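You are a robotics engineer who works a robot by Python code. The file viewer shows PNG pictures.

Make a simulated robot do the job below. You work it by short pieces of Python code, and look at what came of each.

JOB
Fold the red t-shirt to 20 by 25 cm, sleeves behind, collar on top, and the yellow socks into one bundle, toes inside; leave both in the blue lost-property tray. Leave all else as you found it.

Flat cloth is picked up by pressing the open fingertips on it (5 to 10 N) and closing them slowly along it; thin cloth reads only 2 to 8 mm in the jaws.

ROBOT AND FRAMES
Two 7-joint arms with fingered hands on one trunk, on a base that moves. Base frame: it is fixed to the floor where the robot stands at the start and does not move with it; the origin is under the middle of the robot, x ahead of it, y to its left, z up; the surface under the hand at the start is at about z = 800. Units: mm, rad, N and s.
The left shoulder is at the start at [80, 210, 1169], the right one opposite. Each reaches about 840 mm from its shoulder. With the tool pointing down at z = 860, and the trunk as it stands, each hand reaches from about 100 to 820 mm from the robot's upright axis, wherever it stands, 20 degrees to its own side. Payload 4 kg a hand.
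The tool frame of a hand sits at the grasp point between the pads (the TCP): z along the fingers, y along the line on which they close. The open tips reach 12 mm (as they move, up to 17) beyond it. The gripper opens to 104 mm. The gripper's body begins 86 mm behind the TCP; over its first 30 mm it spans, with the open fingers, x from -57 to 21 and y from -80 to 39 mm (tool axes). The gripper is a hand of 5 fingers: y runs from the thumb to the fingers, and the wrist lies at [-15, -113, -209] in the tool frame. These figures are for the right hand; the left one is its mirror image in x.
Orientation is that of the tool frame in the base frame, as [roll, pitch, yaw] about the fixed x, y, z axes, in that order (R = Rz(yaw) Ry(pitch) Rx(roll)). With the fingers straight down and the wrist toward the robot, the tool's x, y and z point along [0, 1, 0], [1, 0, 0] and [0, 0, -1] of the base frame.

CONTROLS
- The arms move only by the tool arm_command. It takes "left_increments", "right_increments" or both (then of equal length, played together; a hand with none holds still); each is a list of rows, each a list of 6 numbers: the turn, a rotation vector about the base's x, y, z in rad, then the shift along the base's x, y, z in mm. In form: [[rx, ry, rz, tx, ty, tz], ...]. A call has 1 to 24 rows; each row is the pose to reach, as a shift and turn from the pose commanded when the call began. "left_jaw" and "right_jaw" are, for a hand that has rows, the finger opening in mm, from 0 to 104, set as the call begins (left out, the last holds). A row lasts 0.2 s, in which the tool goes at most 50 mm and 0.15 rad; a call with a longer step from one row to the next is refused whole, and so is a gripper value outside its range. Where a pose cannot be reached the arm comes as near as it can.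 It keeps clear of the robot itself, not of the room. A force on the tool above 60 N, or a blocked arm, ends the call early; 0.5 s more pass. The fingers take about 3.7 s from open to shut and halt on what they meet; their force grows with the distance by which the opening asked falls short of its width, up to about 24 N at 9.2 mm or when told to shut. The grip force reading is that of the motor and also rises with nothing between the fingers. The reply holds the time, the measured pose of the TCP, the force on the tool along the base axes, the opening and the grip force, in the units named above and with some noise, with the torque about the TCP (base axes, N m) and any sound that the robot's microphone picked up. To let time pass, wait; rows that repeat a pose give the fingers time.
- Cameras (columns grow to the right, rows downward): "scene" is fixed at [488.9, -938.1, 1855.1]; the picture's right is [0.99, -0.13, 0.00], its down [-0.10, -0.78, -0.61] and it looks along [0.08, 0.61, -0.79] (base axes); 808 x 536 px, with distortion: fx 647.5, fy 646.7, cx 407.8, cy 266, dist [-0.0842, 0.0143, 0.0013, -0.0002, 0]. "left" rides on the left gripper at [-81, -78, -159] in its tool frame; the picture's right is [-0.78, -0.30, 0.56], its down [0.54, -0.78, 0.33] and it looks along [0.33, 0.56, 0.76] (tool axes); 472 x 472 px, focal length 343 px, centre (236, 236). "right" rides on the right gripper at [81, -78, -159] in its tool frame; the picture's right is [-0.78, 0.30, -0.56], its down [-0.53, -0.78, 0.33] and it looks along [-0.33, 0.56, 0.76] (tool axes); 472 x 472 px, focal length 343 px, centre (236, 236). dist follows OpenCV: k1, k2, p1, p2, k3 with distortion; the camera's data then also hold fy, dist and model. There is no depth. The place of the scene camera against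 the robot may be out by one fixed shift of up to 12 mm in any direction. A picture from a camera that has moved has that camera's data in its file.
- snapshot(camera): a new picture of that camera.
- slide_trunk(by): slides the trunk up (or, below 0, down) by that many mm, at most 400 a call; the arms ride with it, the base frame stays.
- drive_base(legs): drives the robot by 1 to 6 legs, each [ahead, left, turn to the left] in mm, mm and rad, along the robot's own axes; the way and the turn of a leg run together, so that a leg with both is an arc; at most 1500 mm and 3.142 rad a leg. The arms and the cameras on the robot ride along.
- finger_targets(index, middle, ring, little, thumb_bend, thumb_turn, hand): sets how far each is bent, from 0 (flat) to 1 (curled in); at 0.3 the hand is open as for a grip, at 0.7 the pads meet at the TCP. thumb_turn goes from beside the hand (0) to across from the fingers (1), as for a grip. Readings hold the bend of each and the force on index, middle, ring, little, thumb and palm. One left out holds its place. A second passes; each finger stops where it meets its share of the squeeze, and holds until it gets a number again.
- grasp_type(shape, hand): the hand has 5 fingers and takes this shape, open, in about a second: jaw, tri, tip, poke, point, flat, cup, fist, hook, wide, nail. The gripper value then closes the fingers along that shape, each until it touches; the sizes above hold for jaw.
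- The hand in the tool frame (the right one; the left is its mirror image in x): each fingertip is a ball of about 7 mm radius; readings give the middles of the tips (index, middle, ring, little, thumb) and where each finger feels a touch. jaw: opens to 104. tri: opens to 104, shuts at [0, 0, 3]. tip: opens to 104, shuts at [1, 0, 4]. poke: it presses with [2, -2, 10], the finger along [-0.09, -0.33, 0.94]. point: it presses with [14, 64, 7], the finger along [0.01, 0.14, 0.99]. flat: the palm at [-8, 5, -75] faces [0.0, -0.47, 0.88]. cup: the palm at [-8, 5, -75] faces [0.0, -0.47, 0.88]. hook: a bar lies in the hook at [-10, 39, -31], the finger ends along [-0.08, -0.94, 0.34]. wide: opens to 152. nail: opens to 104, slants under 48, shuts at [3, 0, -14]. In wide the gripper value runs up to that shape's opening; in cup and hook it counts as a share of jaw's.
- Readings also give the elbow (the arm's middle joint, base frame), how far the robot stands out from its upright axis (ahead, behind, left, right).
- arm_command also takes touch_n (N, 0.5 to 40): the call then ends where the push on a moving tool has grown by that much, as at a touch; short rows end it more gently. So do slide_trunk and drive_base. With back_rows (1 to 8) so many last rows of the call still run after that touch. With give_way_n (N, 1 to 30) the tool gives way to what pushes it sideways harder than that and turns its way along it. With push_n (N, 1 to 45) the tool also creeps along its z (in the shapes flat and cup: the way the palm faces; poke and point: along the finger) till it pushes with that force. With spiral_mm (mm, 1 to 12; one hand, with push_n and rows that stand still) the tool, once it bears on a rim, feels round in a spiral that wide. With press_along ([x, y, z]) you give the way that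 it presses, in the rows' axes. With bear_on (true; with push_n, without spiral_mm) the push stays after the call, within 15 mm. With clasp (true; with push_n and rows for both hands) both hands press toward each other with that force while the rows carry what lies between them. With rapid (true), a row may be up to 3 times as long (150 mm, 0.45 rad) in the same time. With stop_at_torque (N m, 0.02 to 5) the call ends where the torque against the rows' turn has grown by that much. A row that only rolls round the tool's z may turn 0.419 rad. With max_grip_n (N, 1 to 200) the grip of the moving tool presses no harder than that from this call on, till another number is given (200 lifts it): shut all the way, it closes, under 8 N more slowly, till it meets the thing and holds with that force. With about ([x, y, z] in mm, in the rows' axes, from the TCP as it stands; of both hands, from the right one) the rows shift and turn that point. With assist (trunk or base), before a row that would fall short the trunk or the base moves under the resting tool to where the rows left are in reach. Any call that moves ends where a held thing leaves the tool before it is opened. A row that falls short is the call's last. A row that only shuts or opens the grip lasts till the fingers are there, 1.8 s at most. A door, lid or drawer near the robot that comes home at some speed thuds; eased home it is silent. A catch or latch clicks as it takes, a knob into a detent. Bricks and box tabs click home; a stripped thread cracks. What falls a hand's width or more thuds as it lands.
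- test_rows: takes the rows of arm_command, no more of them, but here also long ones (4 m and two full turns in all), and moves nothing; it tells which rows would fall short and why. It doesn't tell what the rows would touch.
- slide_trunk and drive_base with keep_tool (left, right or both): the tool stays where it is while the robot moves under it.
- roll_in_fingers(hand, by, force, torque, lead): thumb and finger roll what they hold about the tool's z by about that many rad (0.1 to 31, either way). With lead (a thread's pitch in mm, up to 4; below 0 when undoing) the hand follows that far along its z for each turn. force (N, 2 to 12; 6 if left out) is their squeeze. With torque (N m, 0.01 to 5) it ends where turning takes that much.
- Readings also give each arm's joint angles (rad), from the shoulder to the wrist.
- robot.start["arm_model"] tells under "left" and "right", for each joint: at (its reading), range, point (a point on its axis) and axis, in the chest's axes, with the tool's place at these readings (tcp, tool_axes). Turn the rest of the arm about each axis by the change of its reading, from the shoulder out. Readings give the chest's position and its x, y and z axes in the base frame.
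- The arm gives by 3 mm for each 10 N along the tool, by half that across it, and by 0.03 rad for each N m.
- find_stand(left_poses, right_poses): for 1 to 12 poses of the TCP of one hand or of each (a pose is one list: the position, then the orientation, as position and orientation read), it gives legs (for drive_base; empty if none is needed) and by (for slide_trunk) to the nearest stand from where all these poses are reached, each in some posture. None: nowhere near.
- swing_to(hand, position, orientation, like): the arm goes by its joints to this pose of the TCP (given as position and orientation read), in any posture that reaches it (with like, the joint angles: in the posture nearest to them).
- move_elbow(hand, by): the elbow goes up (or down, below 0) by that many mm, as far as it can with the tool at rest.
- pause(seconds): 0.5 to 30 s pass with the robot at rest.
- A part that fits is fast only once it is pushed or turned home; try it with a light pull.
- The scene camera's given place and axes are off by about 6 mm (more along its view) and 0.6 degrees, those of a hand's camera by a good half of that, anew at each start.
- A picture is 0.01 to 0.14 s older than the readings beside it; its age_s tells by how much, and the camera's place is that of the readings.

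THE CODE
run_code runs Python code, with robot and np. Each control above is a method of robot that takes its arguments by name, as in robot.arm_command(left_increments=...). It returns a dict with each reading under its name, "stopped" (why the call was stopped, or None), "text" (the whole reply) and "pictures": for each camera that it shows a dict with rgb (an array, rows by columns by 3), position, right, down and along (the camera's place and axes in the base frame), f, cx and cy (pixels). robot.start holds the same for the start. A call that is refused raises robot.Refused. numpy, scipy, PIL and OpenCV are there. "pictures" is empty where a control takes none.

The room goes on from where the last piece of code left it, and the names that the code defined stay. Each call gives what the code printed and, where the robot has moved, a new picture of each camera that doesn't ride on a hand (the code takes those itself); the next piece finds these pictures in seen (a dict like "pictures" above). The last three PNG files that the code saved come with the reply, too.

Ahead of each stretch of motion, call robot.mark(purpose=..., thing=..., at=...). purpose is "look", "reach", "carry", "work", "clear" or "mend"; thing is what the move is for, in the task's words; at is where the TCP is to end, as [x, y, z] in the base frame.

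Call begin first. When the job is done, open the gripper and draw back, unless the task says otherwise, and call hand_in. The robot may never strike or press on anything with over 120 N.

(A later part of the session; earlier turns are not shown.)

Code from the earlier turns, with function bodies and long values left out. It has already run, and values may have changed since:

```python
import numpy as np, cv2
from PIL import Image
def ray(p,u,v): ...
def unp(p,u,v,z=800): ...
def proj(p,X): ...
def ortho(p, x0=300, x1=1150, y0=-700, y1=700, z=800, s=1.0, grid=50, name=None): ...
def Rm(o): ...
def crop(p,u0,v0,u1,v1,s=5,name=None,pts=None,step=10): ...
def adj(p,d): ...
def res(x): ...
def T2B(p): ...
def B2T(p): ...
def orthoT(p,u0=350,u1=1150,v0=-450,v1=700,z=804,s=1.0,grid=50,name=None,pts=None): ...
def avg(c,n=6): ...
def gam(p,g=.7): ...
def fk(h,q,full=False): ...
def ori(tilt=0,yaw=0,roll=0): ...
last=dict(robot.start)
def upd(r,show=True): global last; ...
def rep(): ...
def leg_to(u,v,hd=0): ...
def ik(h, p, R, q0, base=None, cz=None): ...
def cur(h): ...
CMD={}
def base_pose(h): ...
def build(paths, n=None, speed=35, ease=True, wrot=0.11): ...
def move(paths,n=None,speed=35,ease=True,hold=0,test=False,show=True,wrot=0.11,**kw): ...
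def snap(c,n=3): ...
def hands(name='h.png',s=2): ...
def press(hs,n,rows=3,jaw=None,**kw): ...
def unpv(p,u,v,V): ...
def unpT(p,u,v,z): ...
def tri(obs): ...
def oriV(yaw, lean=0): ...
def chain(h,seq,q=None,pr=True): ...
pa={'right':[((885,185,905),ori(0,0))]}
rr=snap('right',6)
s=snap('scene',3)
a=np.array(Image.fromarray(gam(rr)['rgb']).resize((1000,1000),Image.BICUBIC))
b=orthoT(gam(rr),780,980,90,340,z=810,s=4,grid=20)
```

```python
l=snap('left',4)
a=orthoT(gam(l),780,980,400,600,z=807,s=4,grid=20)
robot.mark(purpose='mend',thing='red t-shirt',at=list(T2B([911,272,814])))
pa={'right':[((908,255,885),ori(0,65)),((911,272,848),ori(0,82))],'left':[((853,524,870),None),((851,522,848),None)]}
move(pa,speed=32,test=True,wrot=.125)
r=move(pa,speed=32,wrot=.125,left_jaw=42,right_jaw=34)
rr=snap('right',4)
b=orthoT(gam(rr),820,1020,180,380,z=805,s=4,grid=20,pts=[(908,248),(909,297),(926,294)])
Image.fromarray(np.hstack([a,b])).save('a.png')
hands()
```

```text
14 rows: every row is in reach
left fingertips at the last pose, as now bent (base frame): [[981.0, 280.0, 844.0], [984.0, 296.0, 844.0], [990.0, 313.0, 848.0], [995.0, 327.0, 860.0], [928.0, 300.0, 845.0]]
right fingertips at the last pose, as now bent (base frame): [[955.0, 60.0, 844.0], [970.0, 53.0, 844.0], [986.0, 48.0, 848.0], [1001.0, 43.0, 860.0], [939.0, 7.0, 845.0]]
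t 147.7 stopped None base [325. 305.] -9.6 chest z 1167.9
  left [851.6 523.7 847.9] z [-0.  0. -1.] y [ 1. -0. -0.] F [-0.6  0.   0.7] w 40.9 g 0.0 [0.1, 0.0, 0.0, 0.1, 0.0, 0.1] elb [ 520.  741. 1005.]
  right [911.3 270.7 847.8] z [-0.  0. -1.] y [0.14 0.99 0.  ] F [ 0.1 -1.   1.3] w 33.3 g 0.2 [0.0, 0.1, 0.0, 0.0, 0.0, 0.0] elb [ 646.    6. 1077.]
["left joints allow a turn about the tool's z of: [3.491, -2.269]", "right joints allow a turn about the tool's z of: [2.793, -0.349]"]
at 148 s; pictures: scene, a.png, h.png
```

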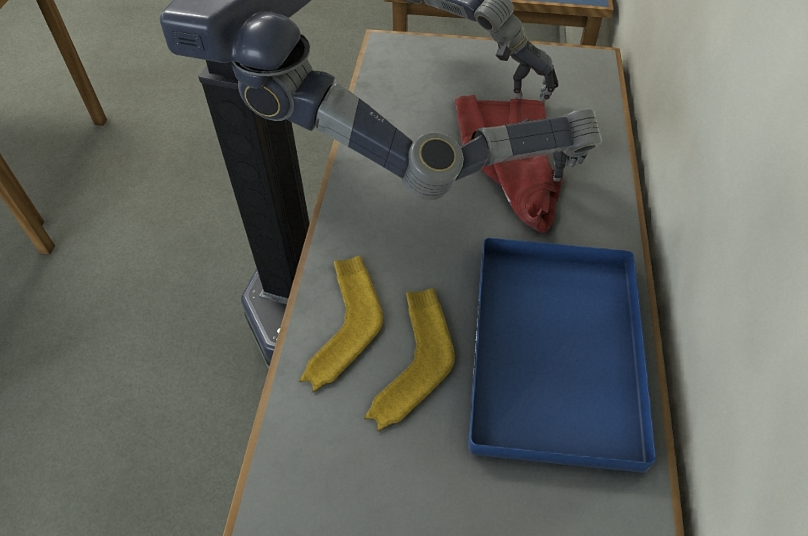

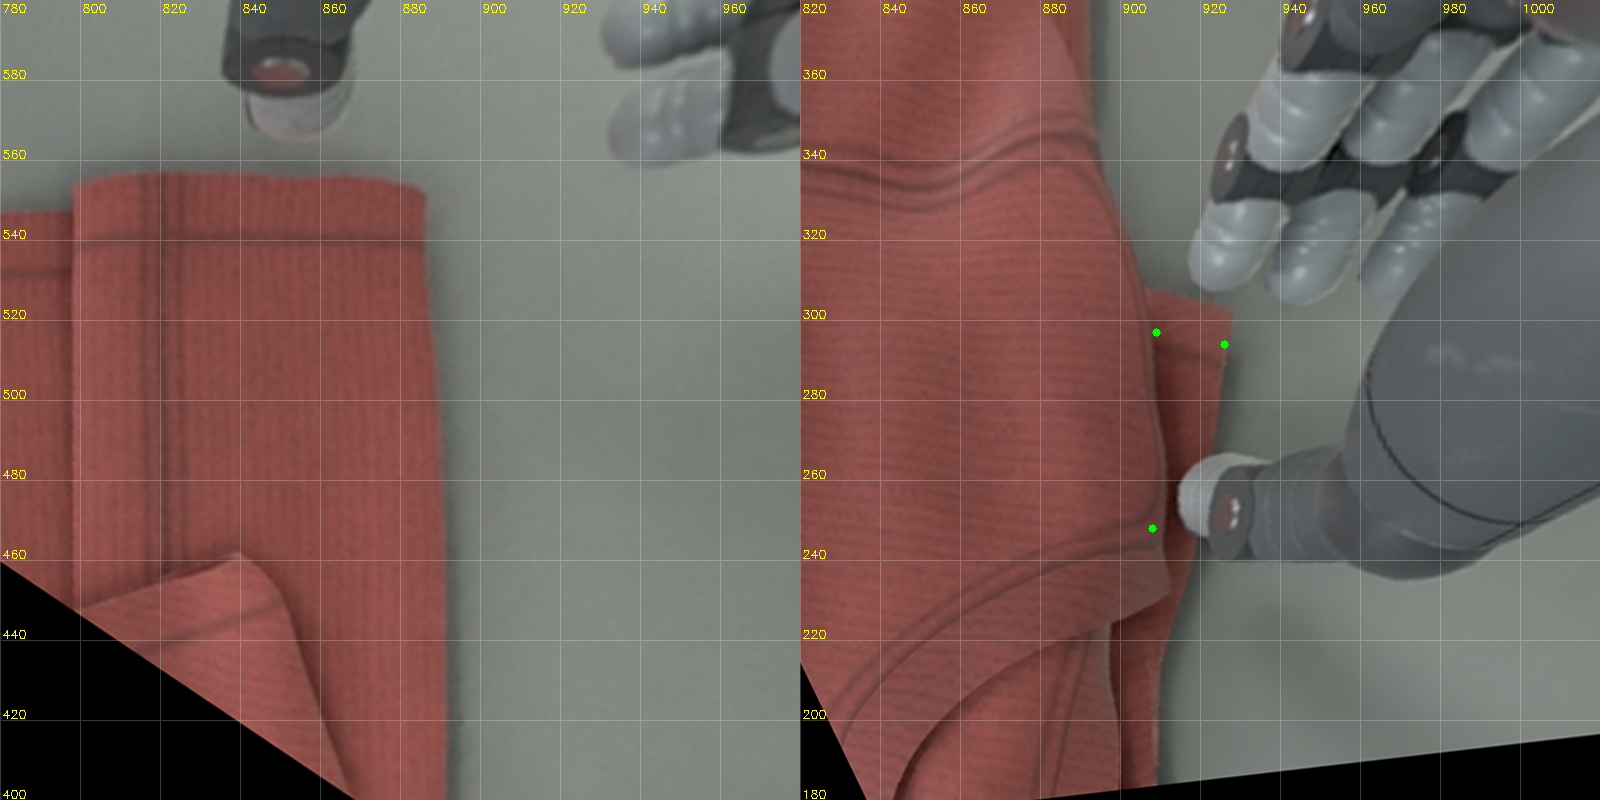

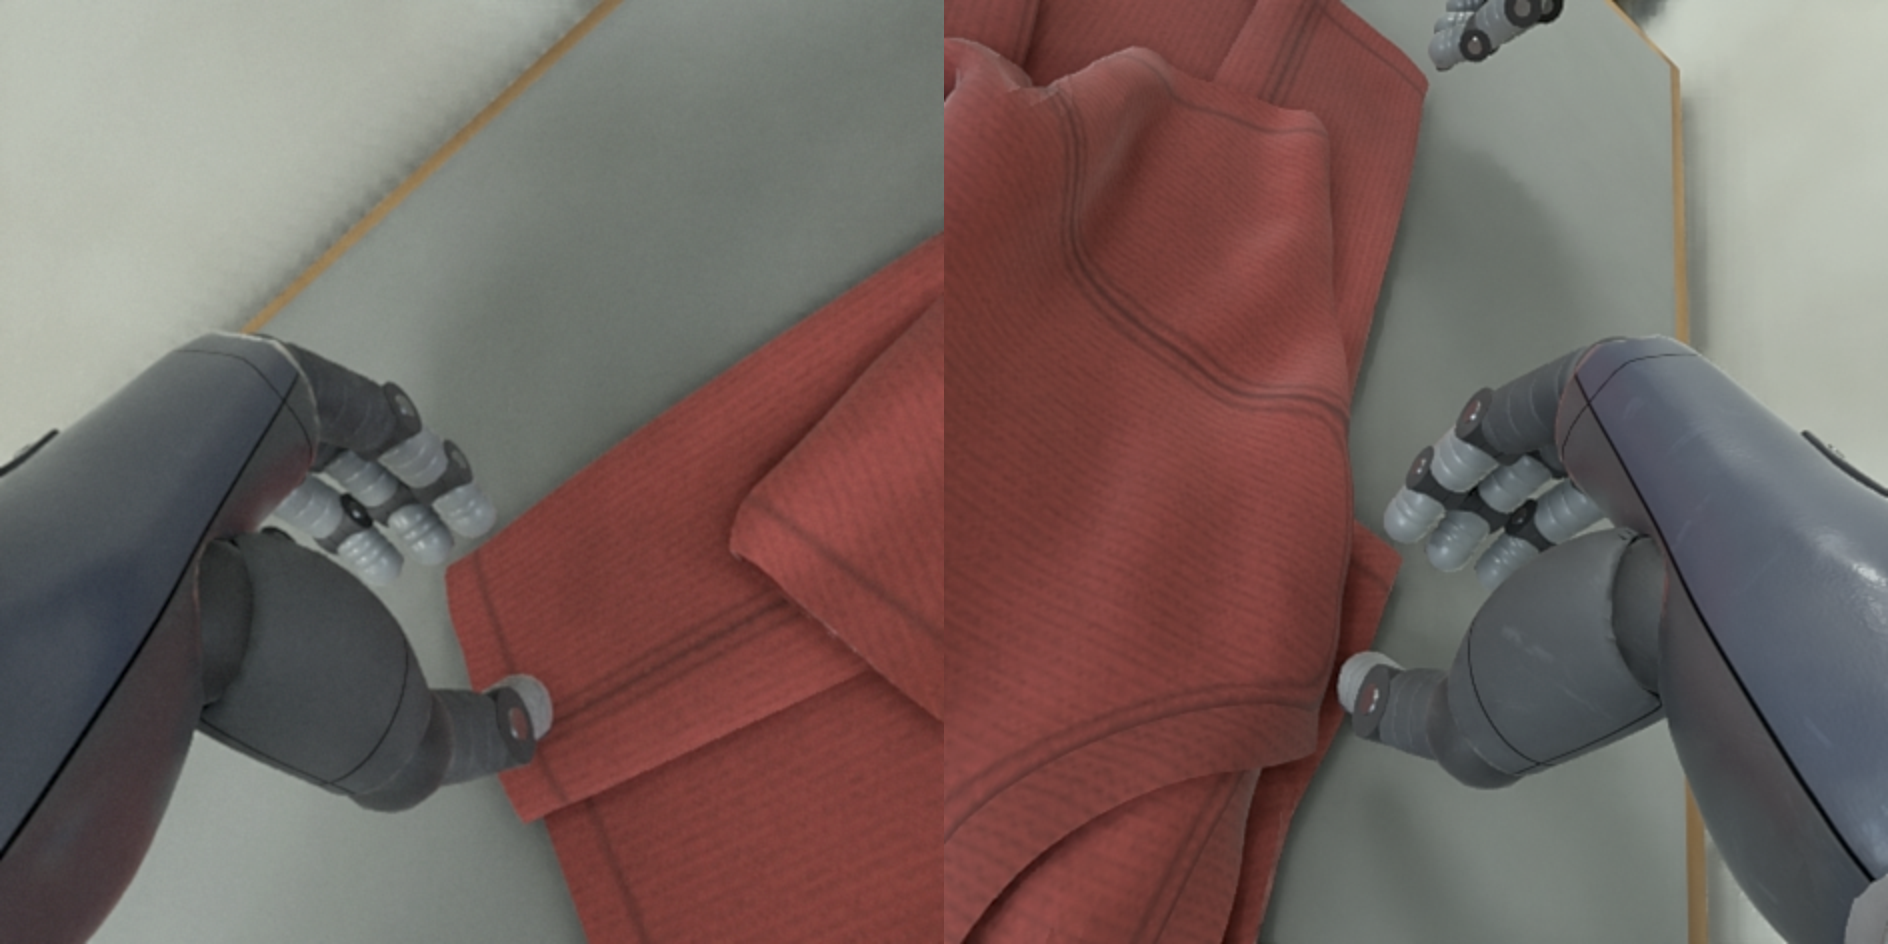

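```python
r=move({'left':[((850,526,826),None)],'right':[((917,291,826),ori(0,85))]},n=4,ease=False,show=False,right_jaw=30)
r=move({'left':[((850,526,810),None)],'right':[((917,291,809),None)]},n=5,ease=False,touch_n=6)
r=press(['left','right'],8,3)
print(last['left_fingertips'],last['right_fingertips'])
hands()
```

```text
["left joints allow a turn about the tool's z of: [3.491, -1.222]", "right joints allow a turn about the tool's z of: [2.618, -0.175]"]
t 150.5 stopped stopped in row 5 (left hand): the force on the tool changed by as much as was asked; the commanded pose now lies on the row's line, as far along as the tool got base [325. 305.] -9.6 chest z 1167.8
  left [850.3 527.8 815.5] z [-0.  0. -1.] y [ 1. -0. -0.] F [-0.3  2.3  0.5] w 42.3 g 0.1 [0.0, 0.0, 0.1, 0.1, 0.1, 0.0] elb [507. 736. 991.]
  right [917.9 289.5 814.1] z [-0.  0. -1.] y [0.09 1.   0.  ] F [0.1 0.1 0.2] w 30.5 g 0.0 [0.0, 0.0, 0.1, 0.0, 0.0, 0.1] elb [ 652.   46. 1067.]
["left joints allow a turn about the tool's z of: [3.491, -1.222]", "right joints allow a turn about the tool's z of: [2.618, -0.175]", "stopped in row 5 (left hand): the force on the tool changed by as much as was asked; the commanded pose now lies on the row's line, as far along as the tool got"]
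t 151.6 stopped None base [325. 305.] -9.6 chest z 1168.0
  left [850.1 527.5 814.8] z [ 0.01  0.   -1.  ] y [ 1.   -0.    0.01] F [-1.   0.9  9.1] w 41.2 g 0.1 [0.0, 0.1, 0.1, 0.1, 0.1, 0.1] elb [505. 734. 989.]
  right [917.1 289.9 813.2] z [ 0.  0. -1.] y [0.09 1.   0.  ] F [-1.5 -0.3  8.7] w 30.8 g 0.1 [0.0, 0.0, 0.0, 0.0, 0.0, 0.1] elb [ 652.   49. 1067.]
[]
[[-5.2, 29.0, 5.2], [11.3, 27.6, 4.5], [28.2, 27.7, 0.1], [43.1, 31.4, -12.3], [-0.1, -28.4, 3.0]] [[6.6, 22.1, 4.4], [-11.2, 22.4, 4.1], [-27.0, 23.7, -0.3], [-43.0, 24.2, -12.2], [0.2, -23.1, 3.3]]
at 152 s; pictures: scene, h.png
```

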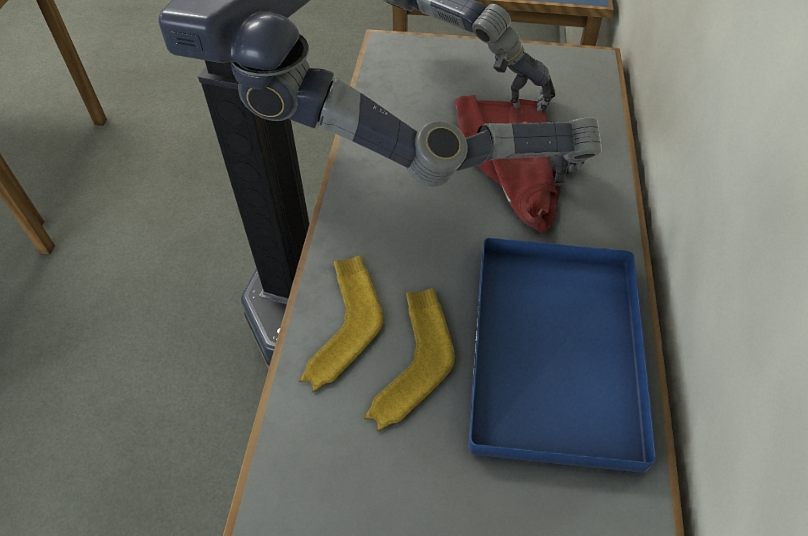

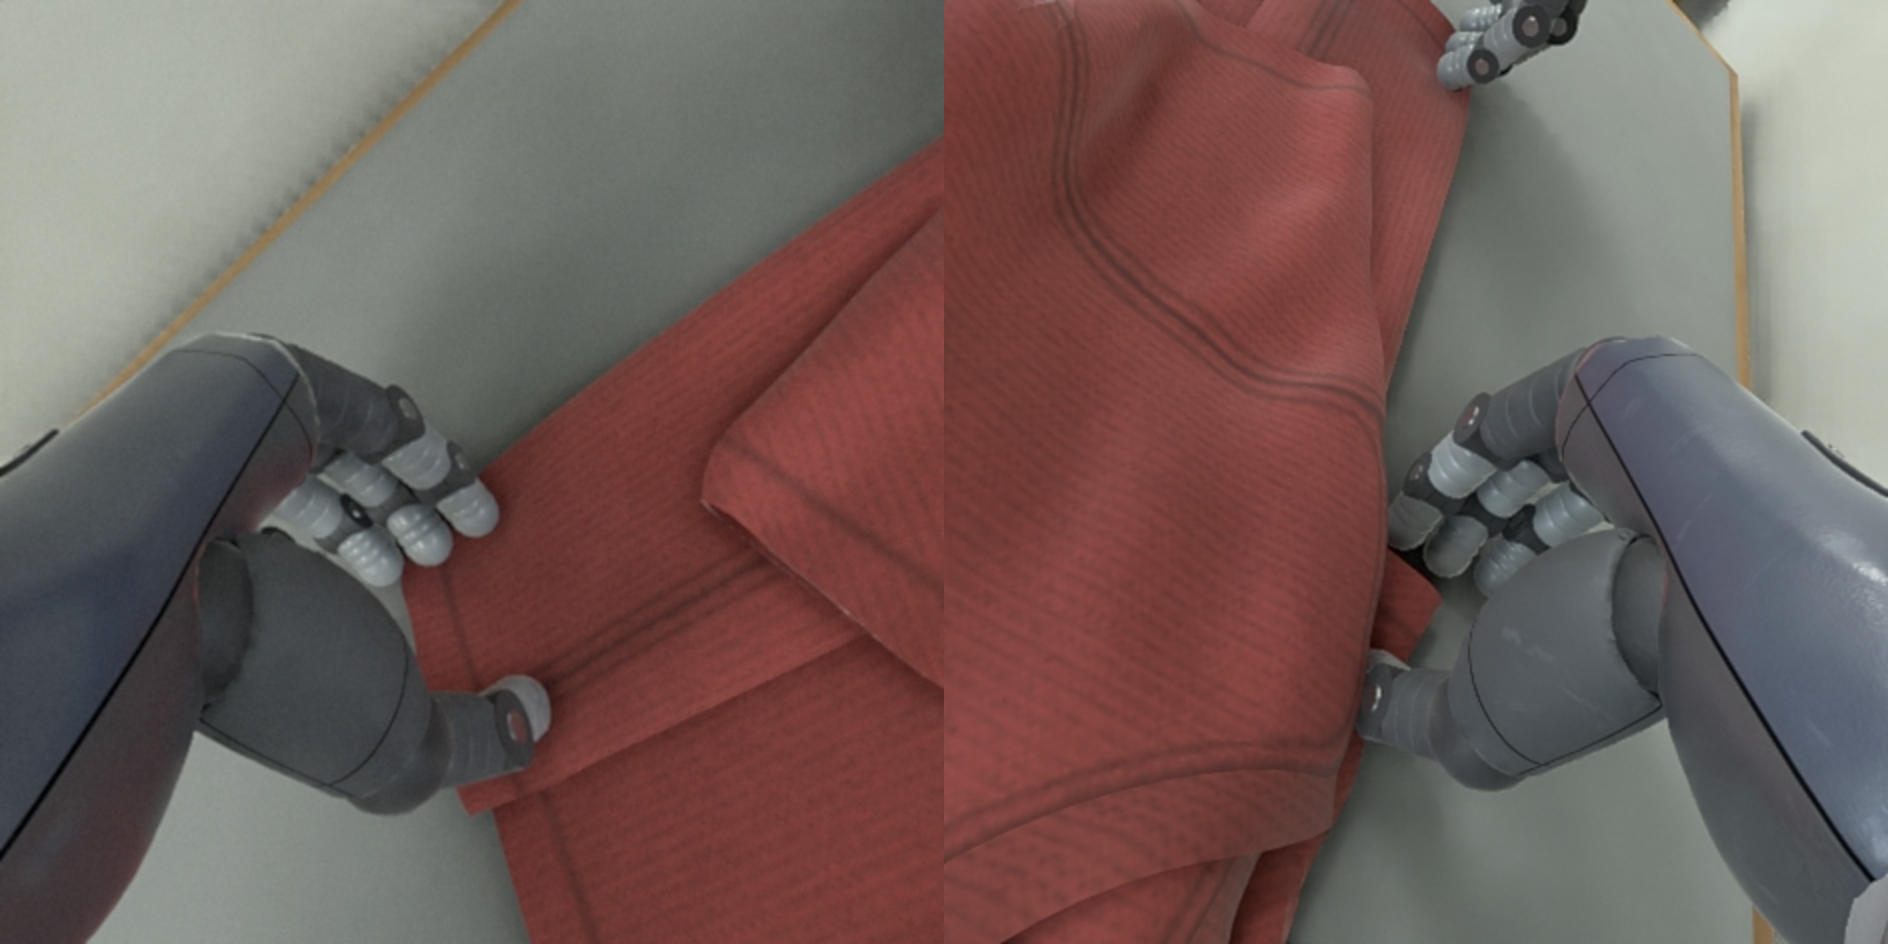

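```python
rv=list(T2B([np.radians(-1.5),0,0]))+[0,0,0]
r=upd(robot.arm_command(right_increments=[rv]*3,push_n=8));CMD.clear()
ff=sum(last['right_finger forces'][:3]);print(ff)
```

```text
t 153.3 stopped None base [325. 305.] -9.6 chest z 1167.9
  left [850.2 527.5 814.8] z [ 0. -0. -1.] y [ 1. -0.  0.] F [-1.5  0.6  8.9] w 41.2 g 0.0 [0.1, 0.0, 0.0, 0.0, 0.1, 0.1] elb [506. 734. 990.]
  right [917.4 289.9 812.8] z [ 0.   -0.03 -1.  ] y [ 0.09  1.   -0.03] F [0.6 0.2 4.8] w 31.1 g 0.1 [2.6, 1.1, 0.0, 0.0, 0.0, 0.1] elb [ 653.   50. 1069.]
3.7
at 153 s; pictures: scene
```

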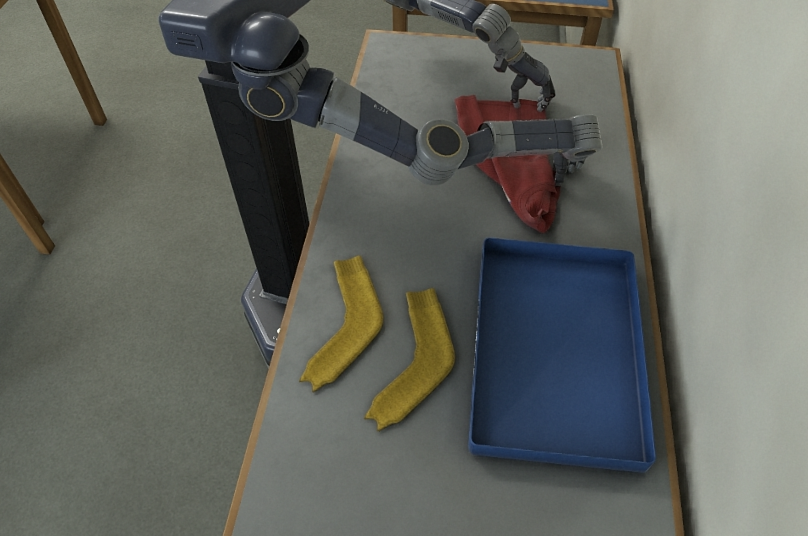

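```python
r=press(['left','right'],9,9,jaw=0)
if r['stopped']: r=press(['left','right'],7,4,jaw=0)
print(last['left_fingertips'],last['right_fingertips'])
hands()
```

```text
t 157.3 stopped None base [325. 305.] -9.6 chest z 1167.9
  left [850.  527.4 815. ] z [ 0.  0. -1.] y [ 1. -0.  0.] F [-0.8 -0.7  8.7] w 0.0 g 24.4 [0.0, 0.1, 0.1, 0.0, 0.1, 0.0] elb [506. 734. 989.]
  right [917.9 289.  812.4] z [ 0.   -0.02 -1.  ] y [ 0.09  1.   -0.02] F [ 0.5 -0.6  9.4] w 0.0 g 23.4 [0.9, 0.6, 0.0, 0.1, 0.0, 0.0] elb [ 653.   51. 1069.]
[]
[[-6.0, 4.6, 4.9], [12.8, 4.2, 4.5], [28.0, -0.3, 0.2], [42.1, 2.0, -13.6], [0.3, -13.0, 2.4]] [[6.5, 3.3, 4.3], [-7.4, 1.5, 3.2], [-27.1, 0.3, 0.8], [-42.9, 1.6, -12.7], [0.0, -8.6, 1.1]]
at 157 s; pictures: scene, h.png
```

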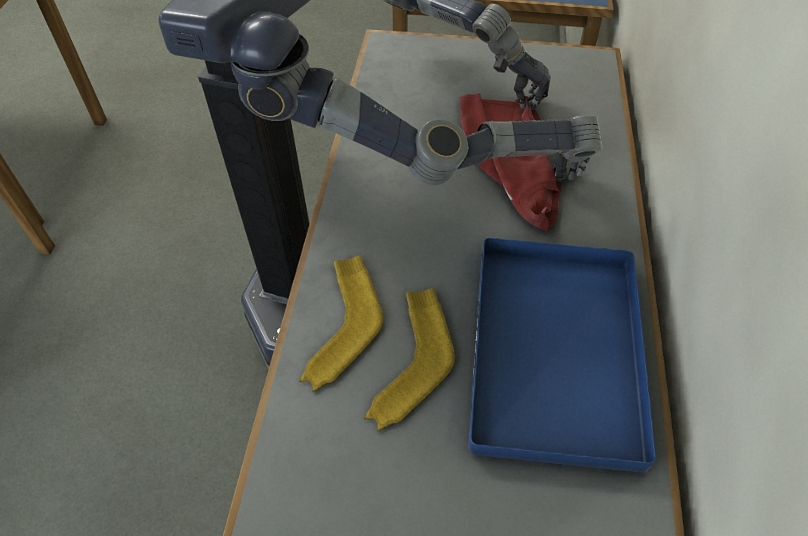

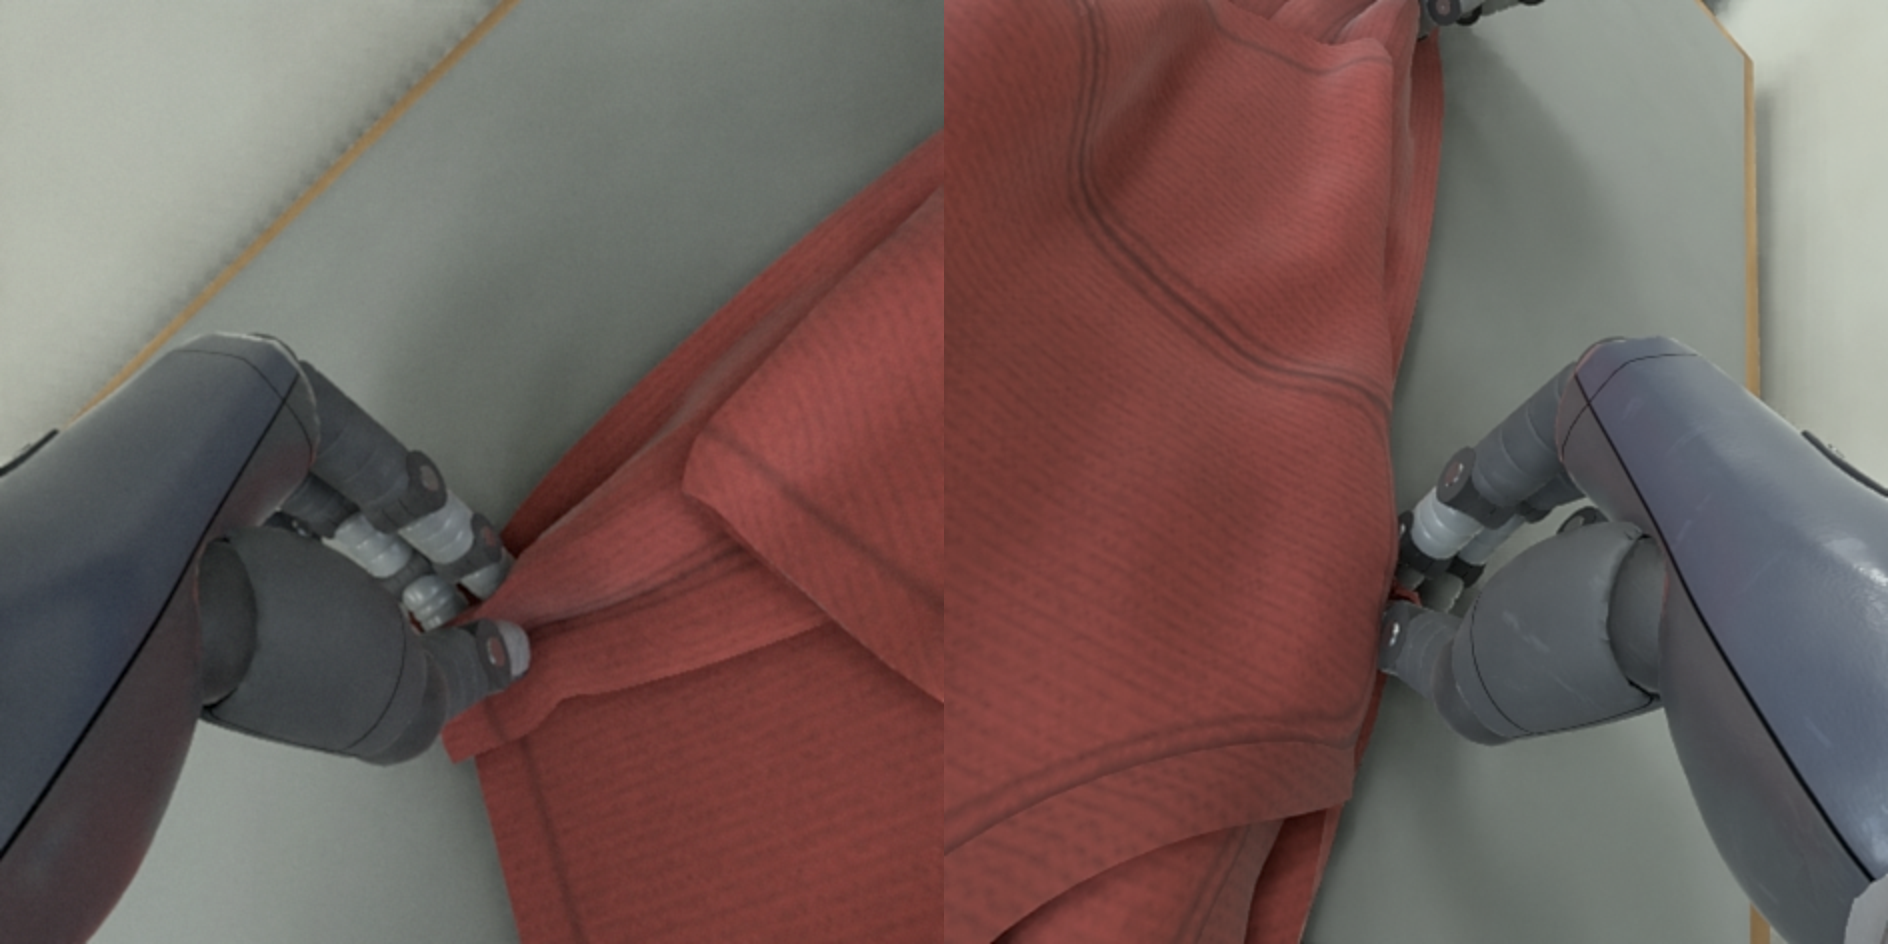

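```python
for cz in(1169,1240):
  chain('right',[((325,340,0),cz,(900,200,1100),ori(10,30)),((325,340,0),cz,(720,185,1350),ori(35,0)),((250,340,0),cz,(990,185,1000),ori(10,0))])
  chain('left',[((325,340,0),cz,(720,530,1190),ori(25,0)),((280,340,0),cz,(975,530,825),ori(5,0))])
pa={'right':[((935,280,850),ori(0,80)),((945,235,960),ori(5,45)),((915,200,1060),ori(10,15))],'left':[((850,528,835),None),((848,529,865),None),((845,530,900),ori(3))]}
move(pa,speed=22,test=True)
r=move(pa,speed=22)
hands()
s=snap('scene',3);crop(gam(s),420,0,660,260,4,'a.png')
```

```text
right (325, 340, 0) (900, 200, 1100) [ 0.69  1.41 -0.95  1.57  1.19 -1.38  0.2 ] err 0.0 elb [ 618.  -70. 1110.]
  right (325, 340, 0) (720, 185, 1350) [ 0.82  2.07 -0.42  1.93  1.24 -1.96  1.02] err 0.0 elb [ 581.  -74. 1298.]
  right (250, 340, 0) (990, 185, 1000) [ 0.34  1.39 -1.12  0.94  0.74 -1.09  0.55] err 0.0 elb [ 597.   15. 1106.]
  left (325, 340, 0) (720, 530, 1190) [ 1.12  1.79 -0.67  2.31  1.32 -1.7   1.14] err 0.0 elb [ 519.  823. 1218.]
  left (280, 340, 0) (975, 530, 825) [ 0.5   1.15 -1.4   1.    0.7  -0.85  0.66] err 0.0 elb [ 586.  699. 1043.]
  right (325, 340, 0) (900, 200, 1100) [ 0.69  1.17 -0.96  1.64  1.01 -1.35  0.14] err 0.0 elb [ 601.  -56. 1113.]
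  right (325, 340, 0) (720, 185, 1350) [ 0.82  1.91 -0.51  2.18  1.18 -1.96  1.14] err 0.0 elb [ 591.  -87. 1326.]
  right (250, 340, 0) (990, 185, 1000) [ 0.35  1.27 -1.18  0.92  0.67 -0.97  0.6 ] err 0.0 elb [ 588.   15. 1144.]
  left (325, 340, 0) (720, 530, 1190) [ 1.1   1.55 -0.9   2.48  1.03 -1.7   1.17] err 0.0 elb [ 524.  825. 1221.]
  left (280, 340, 0) (975, 530, 825) [ 0.44  1.04 -1.41  0.83  0.63 -0.69  0.65] err 0.0 elb [ 581.  678. 1085.]
15 rows: every row is in reach
left fingertips at the last pose, as now bent (base frame): [[954.0, 294.0, 891.0], [959.0, 312.0, 892.0], [958.0, 328.0, 896.0], [963.0, 341.0, 909.0], [939.0, 304.0, 892.0]]
right fingertips at the last pose, as now bent (base frame): [[939.0, -30.0, 1051.0], [938.0, -44.0, 1051.0], [936.0, -63.0, 1053.0], [935.0, -79.0, 1067.0], [927.0, -36.0, 1051.0]]
t 160.9 stopped None base [325. 305.] -9.6 chest z 1168.5
  left [845.6 530.1 895.9] z [ 0.05 -0.   -1.  ] y [1.   0.   0.05] F [-1.4 -0.7 -0.9] w 0.0 g 23.7 [0.1, 0.1, 0.0, 0.0, 0.0, 0.0] elb [ 516.  750. 1018.]
  right [ 914.1  201.1 1054.5] z [ 0.16  0.05 -0.99] y [0.95 0.25 0.17] F [ 1.   0.1 -2. ] w 0.0 g 24.0 [0.0, 0.0, 0.0, 0.0, 0.0, 0.1] elb [ 604.  -99. 1205.]
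["left joints allow a turn about the tool's z of: [3.665, -2.094]", "right joints allow a turn about the tool's z of: [2.269, -1.92]"]
at 162 s; pictures: scene, h.png, a.png
```

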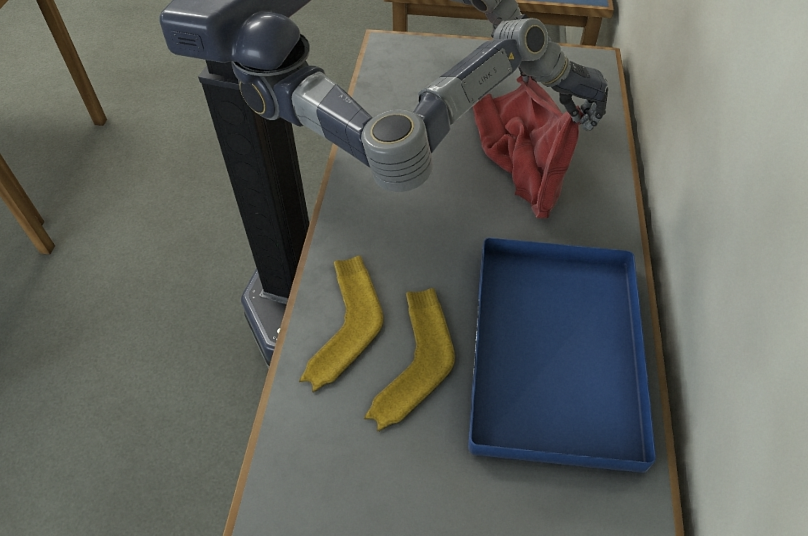

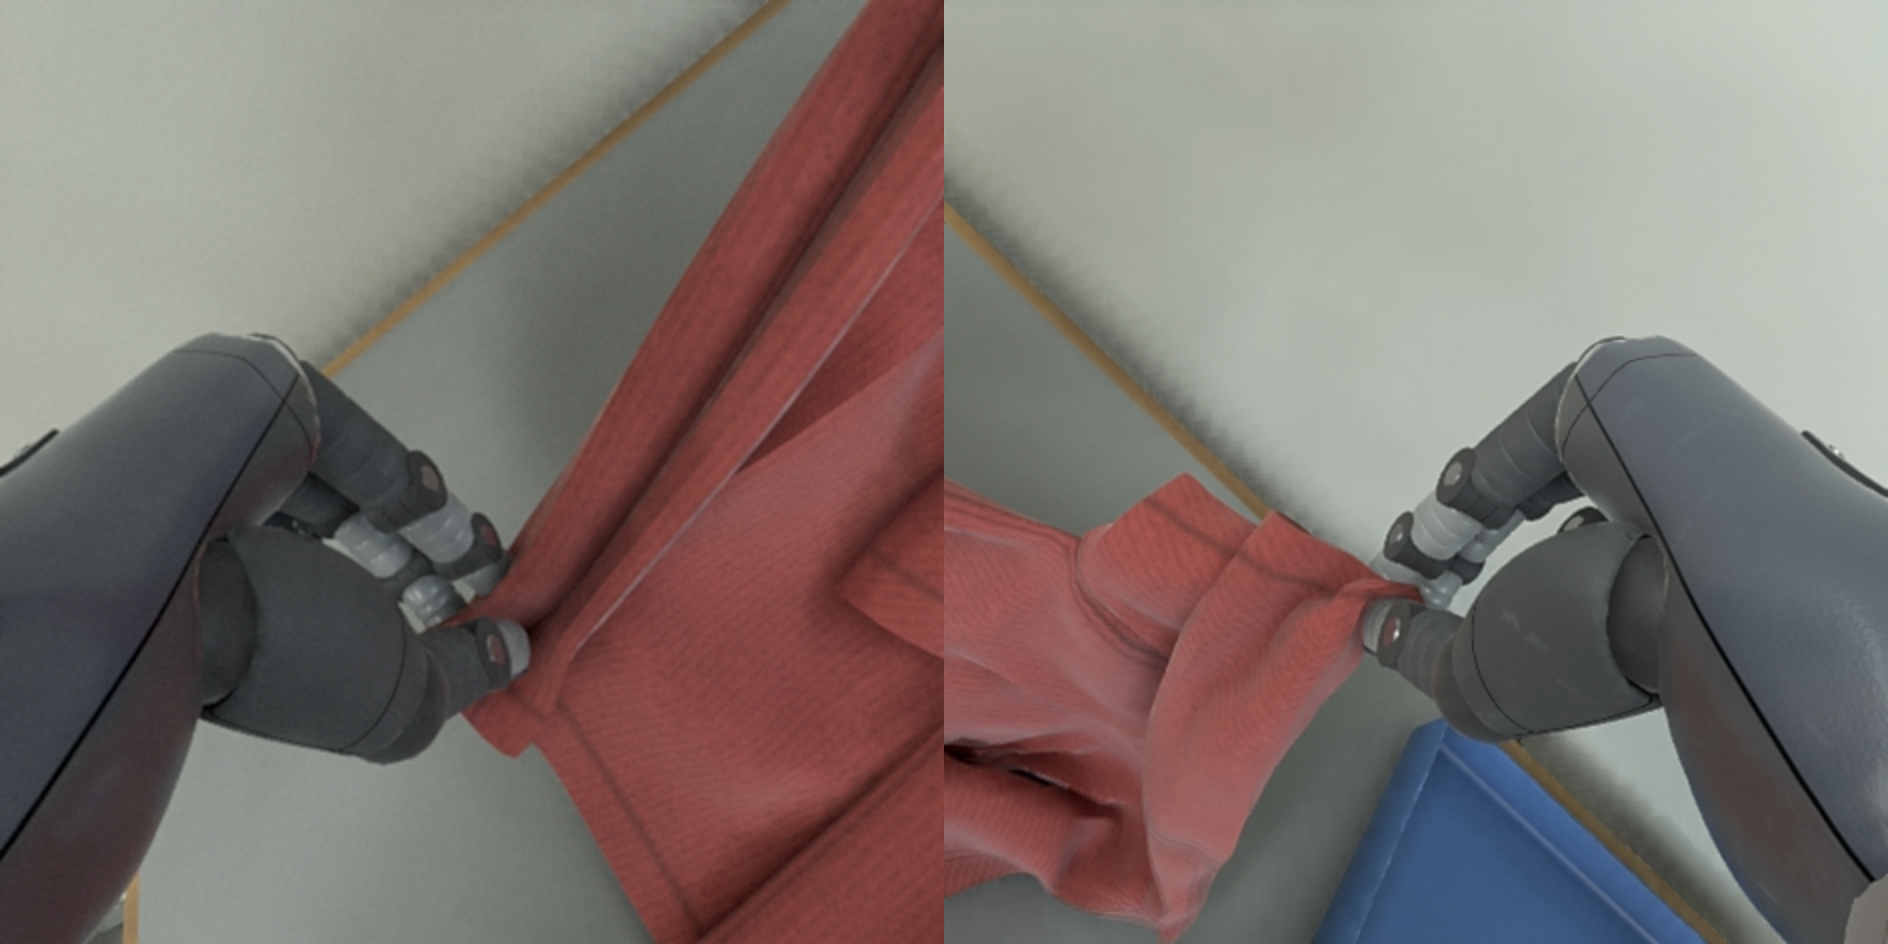

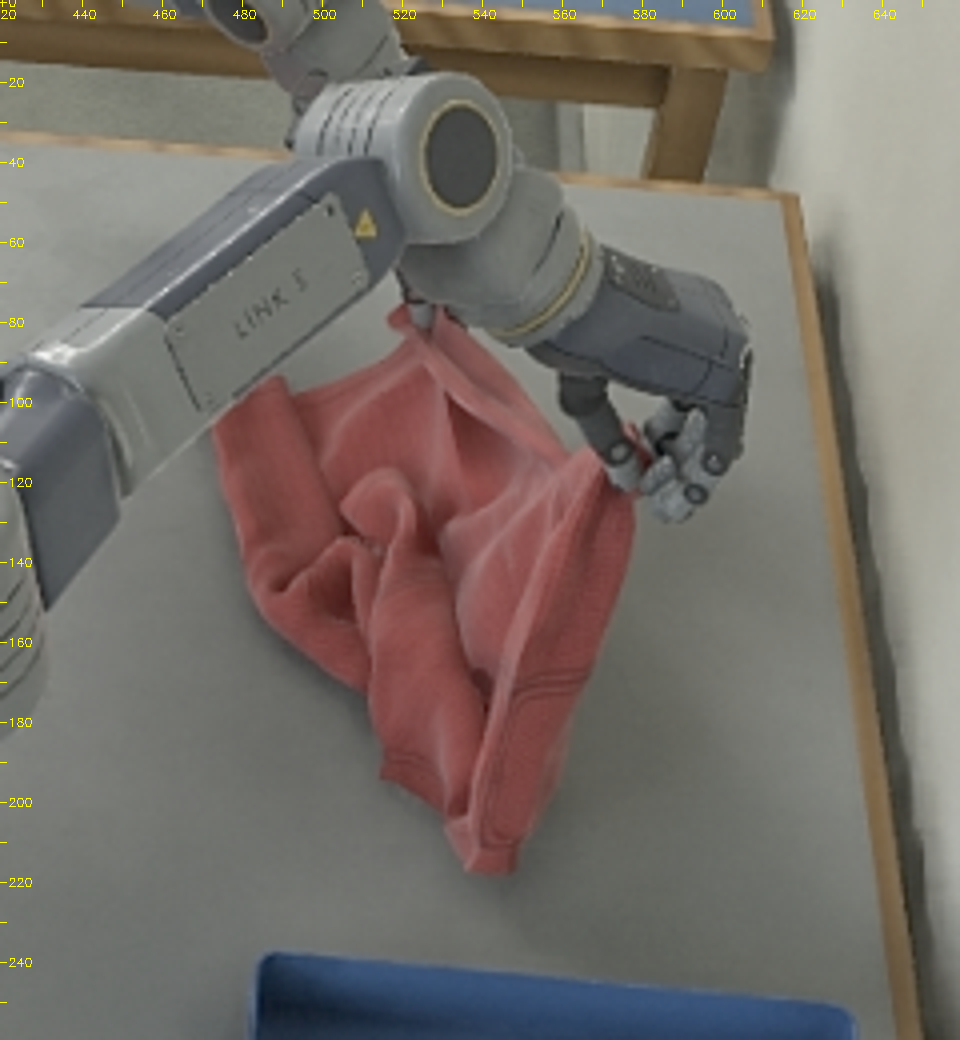

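```python
pa={'right':[((850,175,1200),ori(22,10)),((760,165,1335),ori(38,8))],'left':[((790,545,1090),ori(14,3)),((720,542,1270),ori(32,5))]}
move(pa,speed=28,test=True)
r=move(pa,speed=28,hold=2)
hands()
s=snap('scene',1);crop(gam(s),380,0,640,260,4,'a.png')
```

```text
17 rows: every row is in reach
left fingertips at the last pose, as now bent (base frame): [[839.0, 336.0, 1268.0], [840.0, 356.0, 1268.0], [837.0, 371.0, 1270.0], [835.0, 386.0, 1282.0], [824.0, 345.0, 1260.0]]
right fingertips at the last pose, as now bent (base frame): [[783.0, -26.0, 1333.0], [781.0, -40.0, 1333.0], [775.0, -59.0, 1334.0], [766.0, -74.0, 1346.0], [772.0, -31.0, 1328.0]]
t 167.8 stopped None base [325. 305.] -9.6 chest z 1168.3
  left [ 720.1  542.1 1269.7] z [ 0.53  0.05 -0.85] y [0.84 0.07 0.53] F [ 0.5 -1.3  1.9] w 0.0 g 24.1 [0.0, 0.0, 0.0, 0.0, 0.0, 0.0] elb [ 511.  789. 1221.]
  right [ 760.6  164.9 1334.8] z [ 0.61  0.08 -0.79] y [0.78 0.11 0.62] F [ 1.1  1.3 -3. ] w 0.0 g 23.8 [0.0, 0.0, 0.0, 0.0, 0.0, 0.1] elb [ 585. -111. 1243.]
["left joints allow a turn about the tool's z of: [1.92, 0.0]", "right joints allow a turn about the tool's z of: [0.0, -1.745]"]
at 169 s; pictures: scene, h.png, a.png
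```

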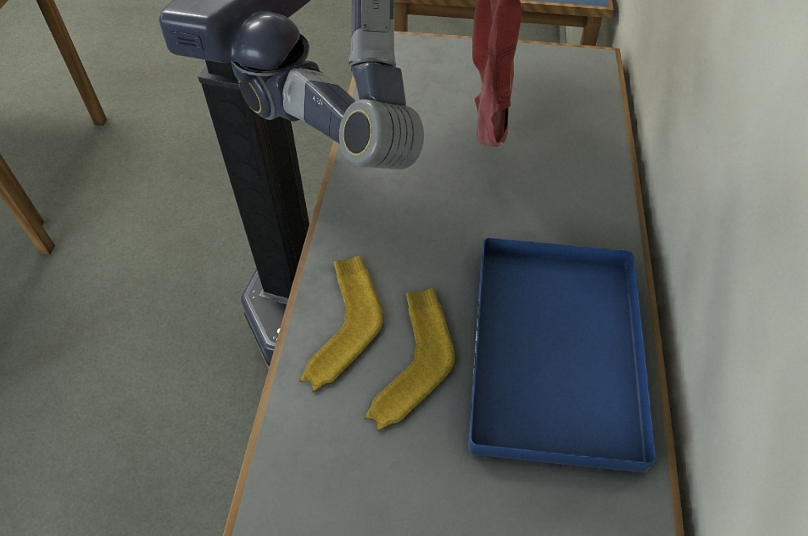

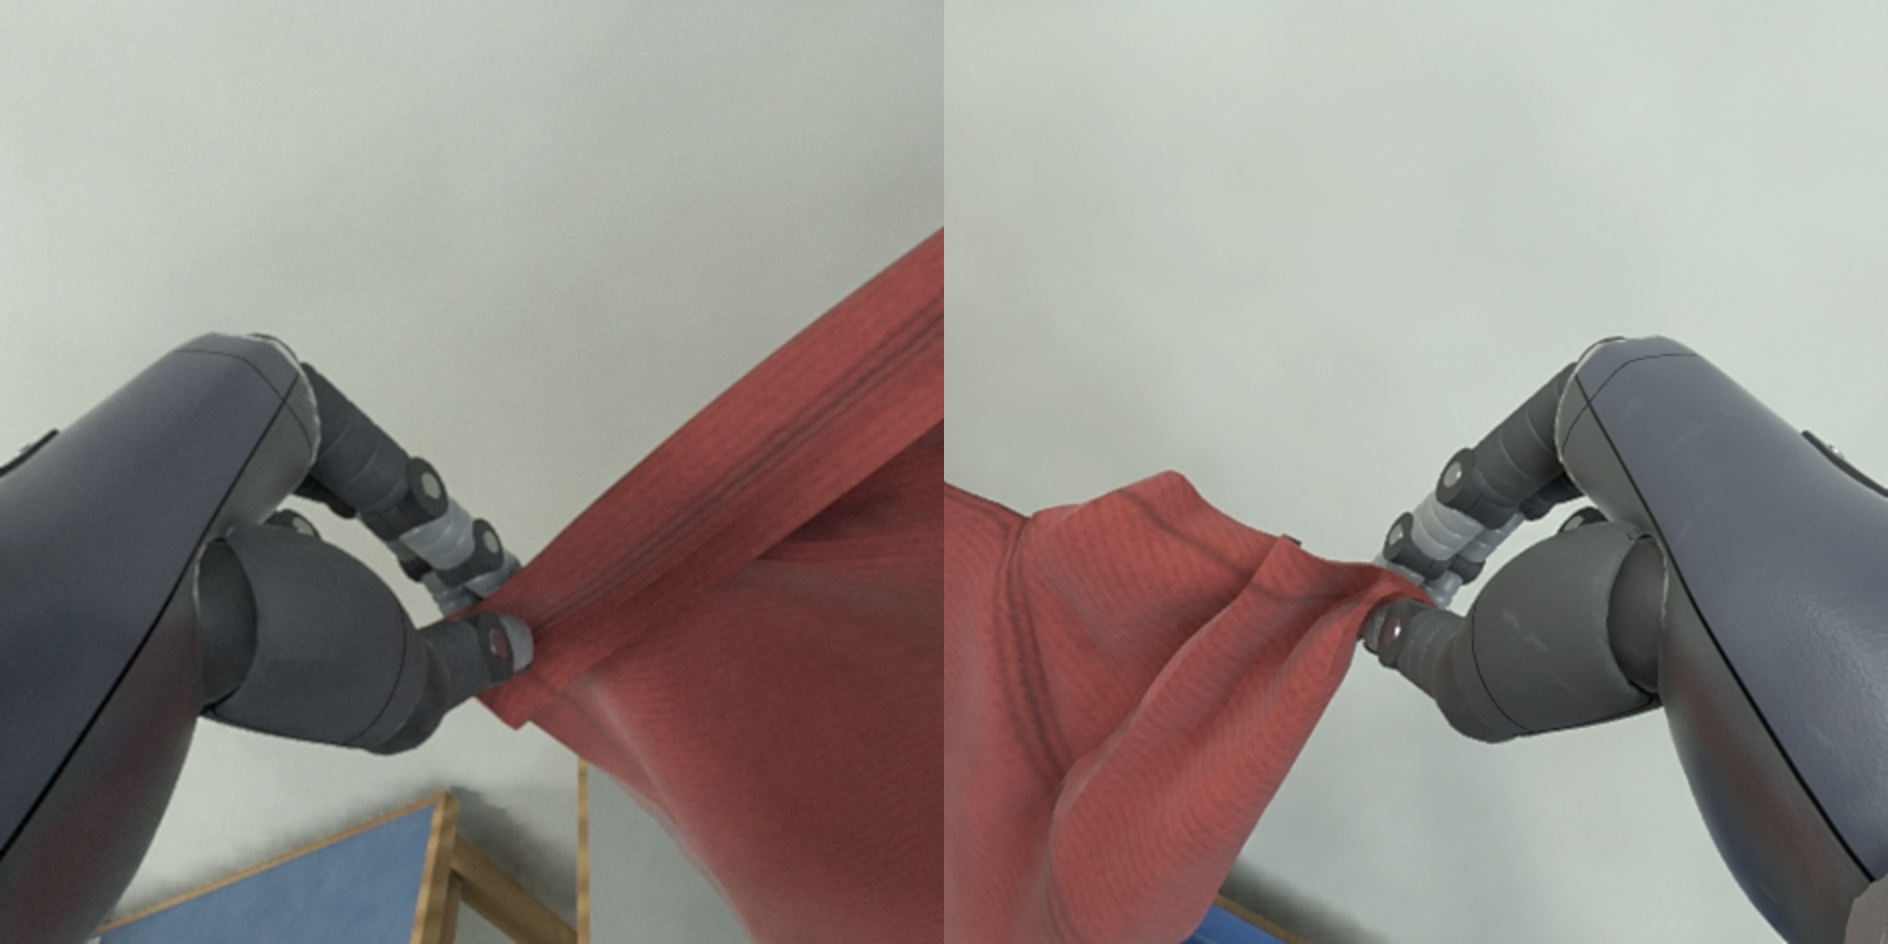

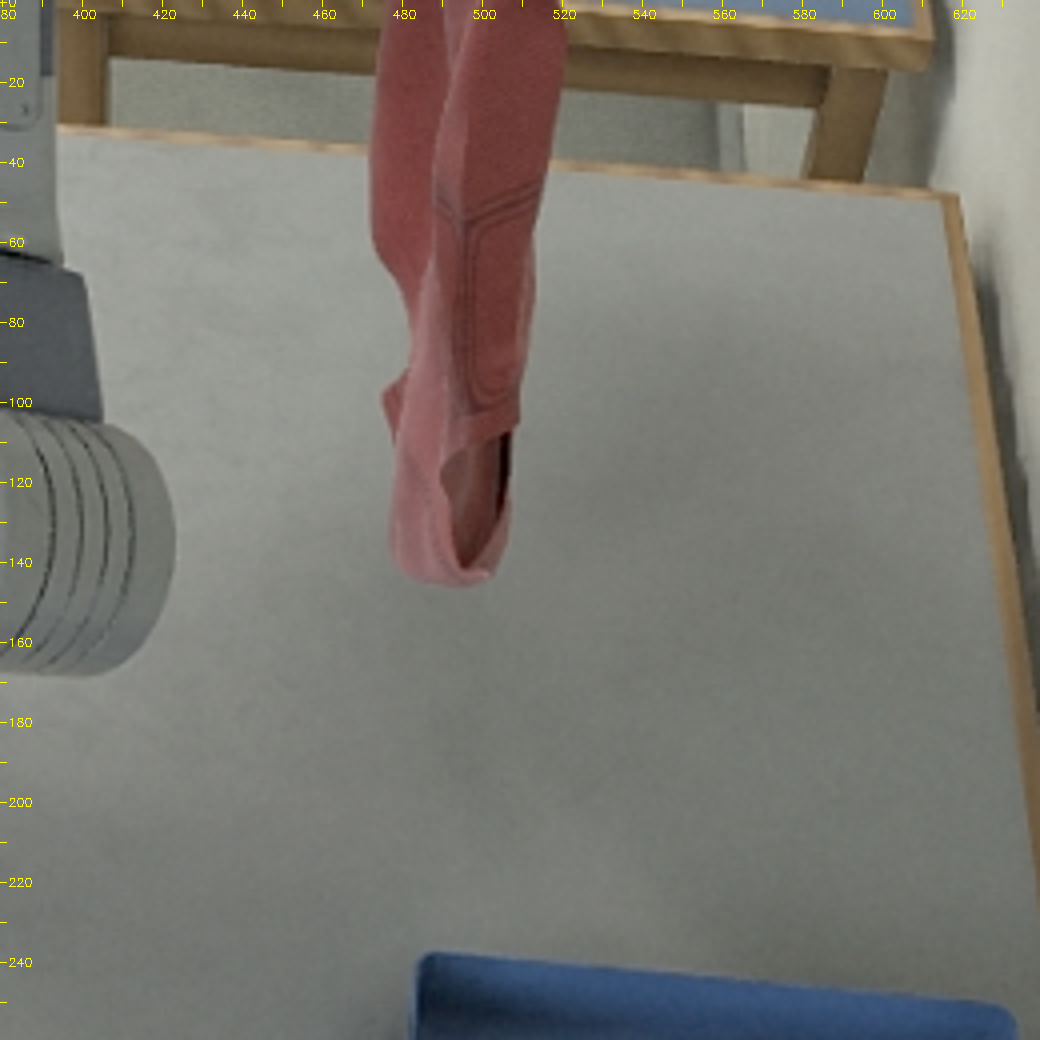

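```python
s=snap('scene',1)
for n,p in dict(tipA=(745,290,810),tipA2=(745,400,830),hemA=(715,590,1040),hemA2=(715,500,1030),armA=(740,330,900),collar=(755,170,1000),collar2=(755,130,1100)).items(): print(n,proj(s,T2B(p)).round())
for V in(130,200,300,400,500): print(V,unpv(s,494,146,V).round(),unpv(s,475,99,V).round(),unpv(s,496,103,V).round(),unpv(s,495,55,V).round(),unpv(s,473,60,V).round())
crop(gam(s,.8),450,0,550,170,7,'a.png')
```

```text
tipA [482. 168.]
tipA2 [485. 130.]
hemA [484.   5.]
hemA2 [482.  31.]
armA [484. 126.]
collar [493. 141.]
collar2 [497. 114.]
130 [ 757.  130. 1025.] [ 714.  130. 1130.] [ 751.  130. 1125.] [ 739.  130. 1223.] [ 704.  130. 1210.]
200 [760. 200. 962.] [ 714.  200. 1075.] [ 754.  200. 1070.] [ 742.  200. 1175.] [ 704.  200. 1161.]
300 [765. 300. 872.] [714. 300. 997.] [758. 300. 991.] [ 745.  300. 1106.] [ 703.  300. 1091.]
400 [770. 400. 782.] [714. 400. 918.] [762. 400. 912.] [ 748.  400. 1038.] [ 702.  400. 1022.]
500 [775. 500. 692.] [714. 500. 840.] [766. 500. 833.] [751. 500. 970.] [701. 500. 952.]
at 170 s; pictures: a.png
```

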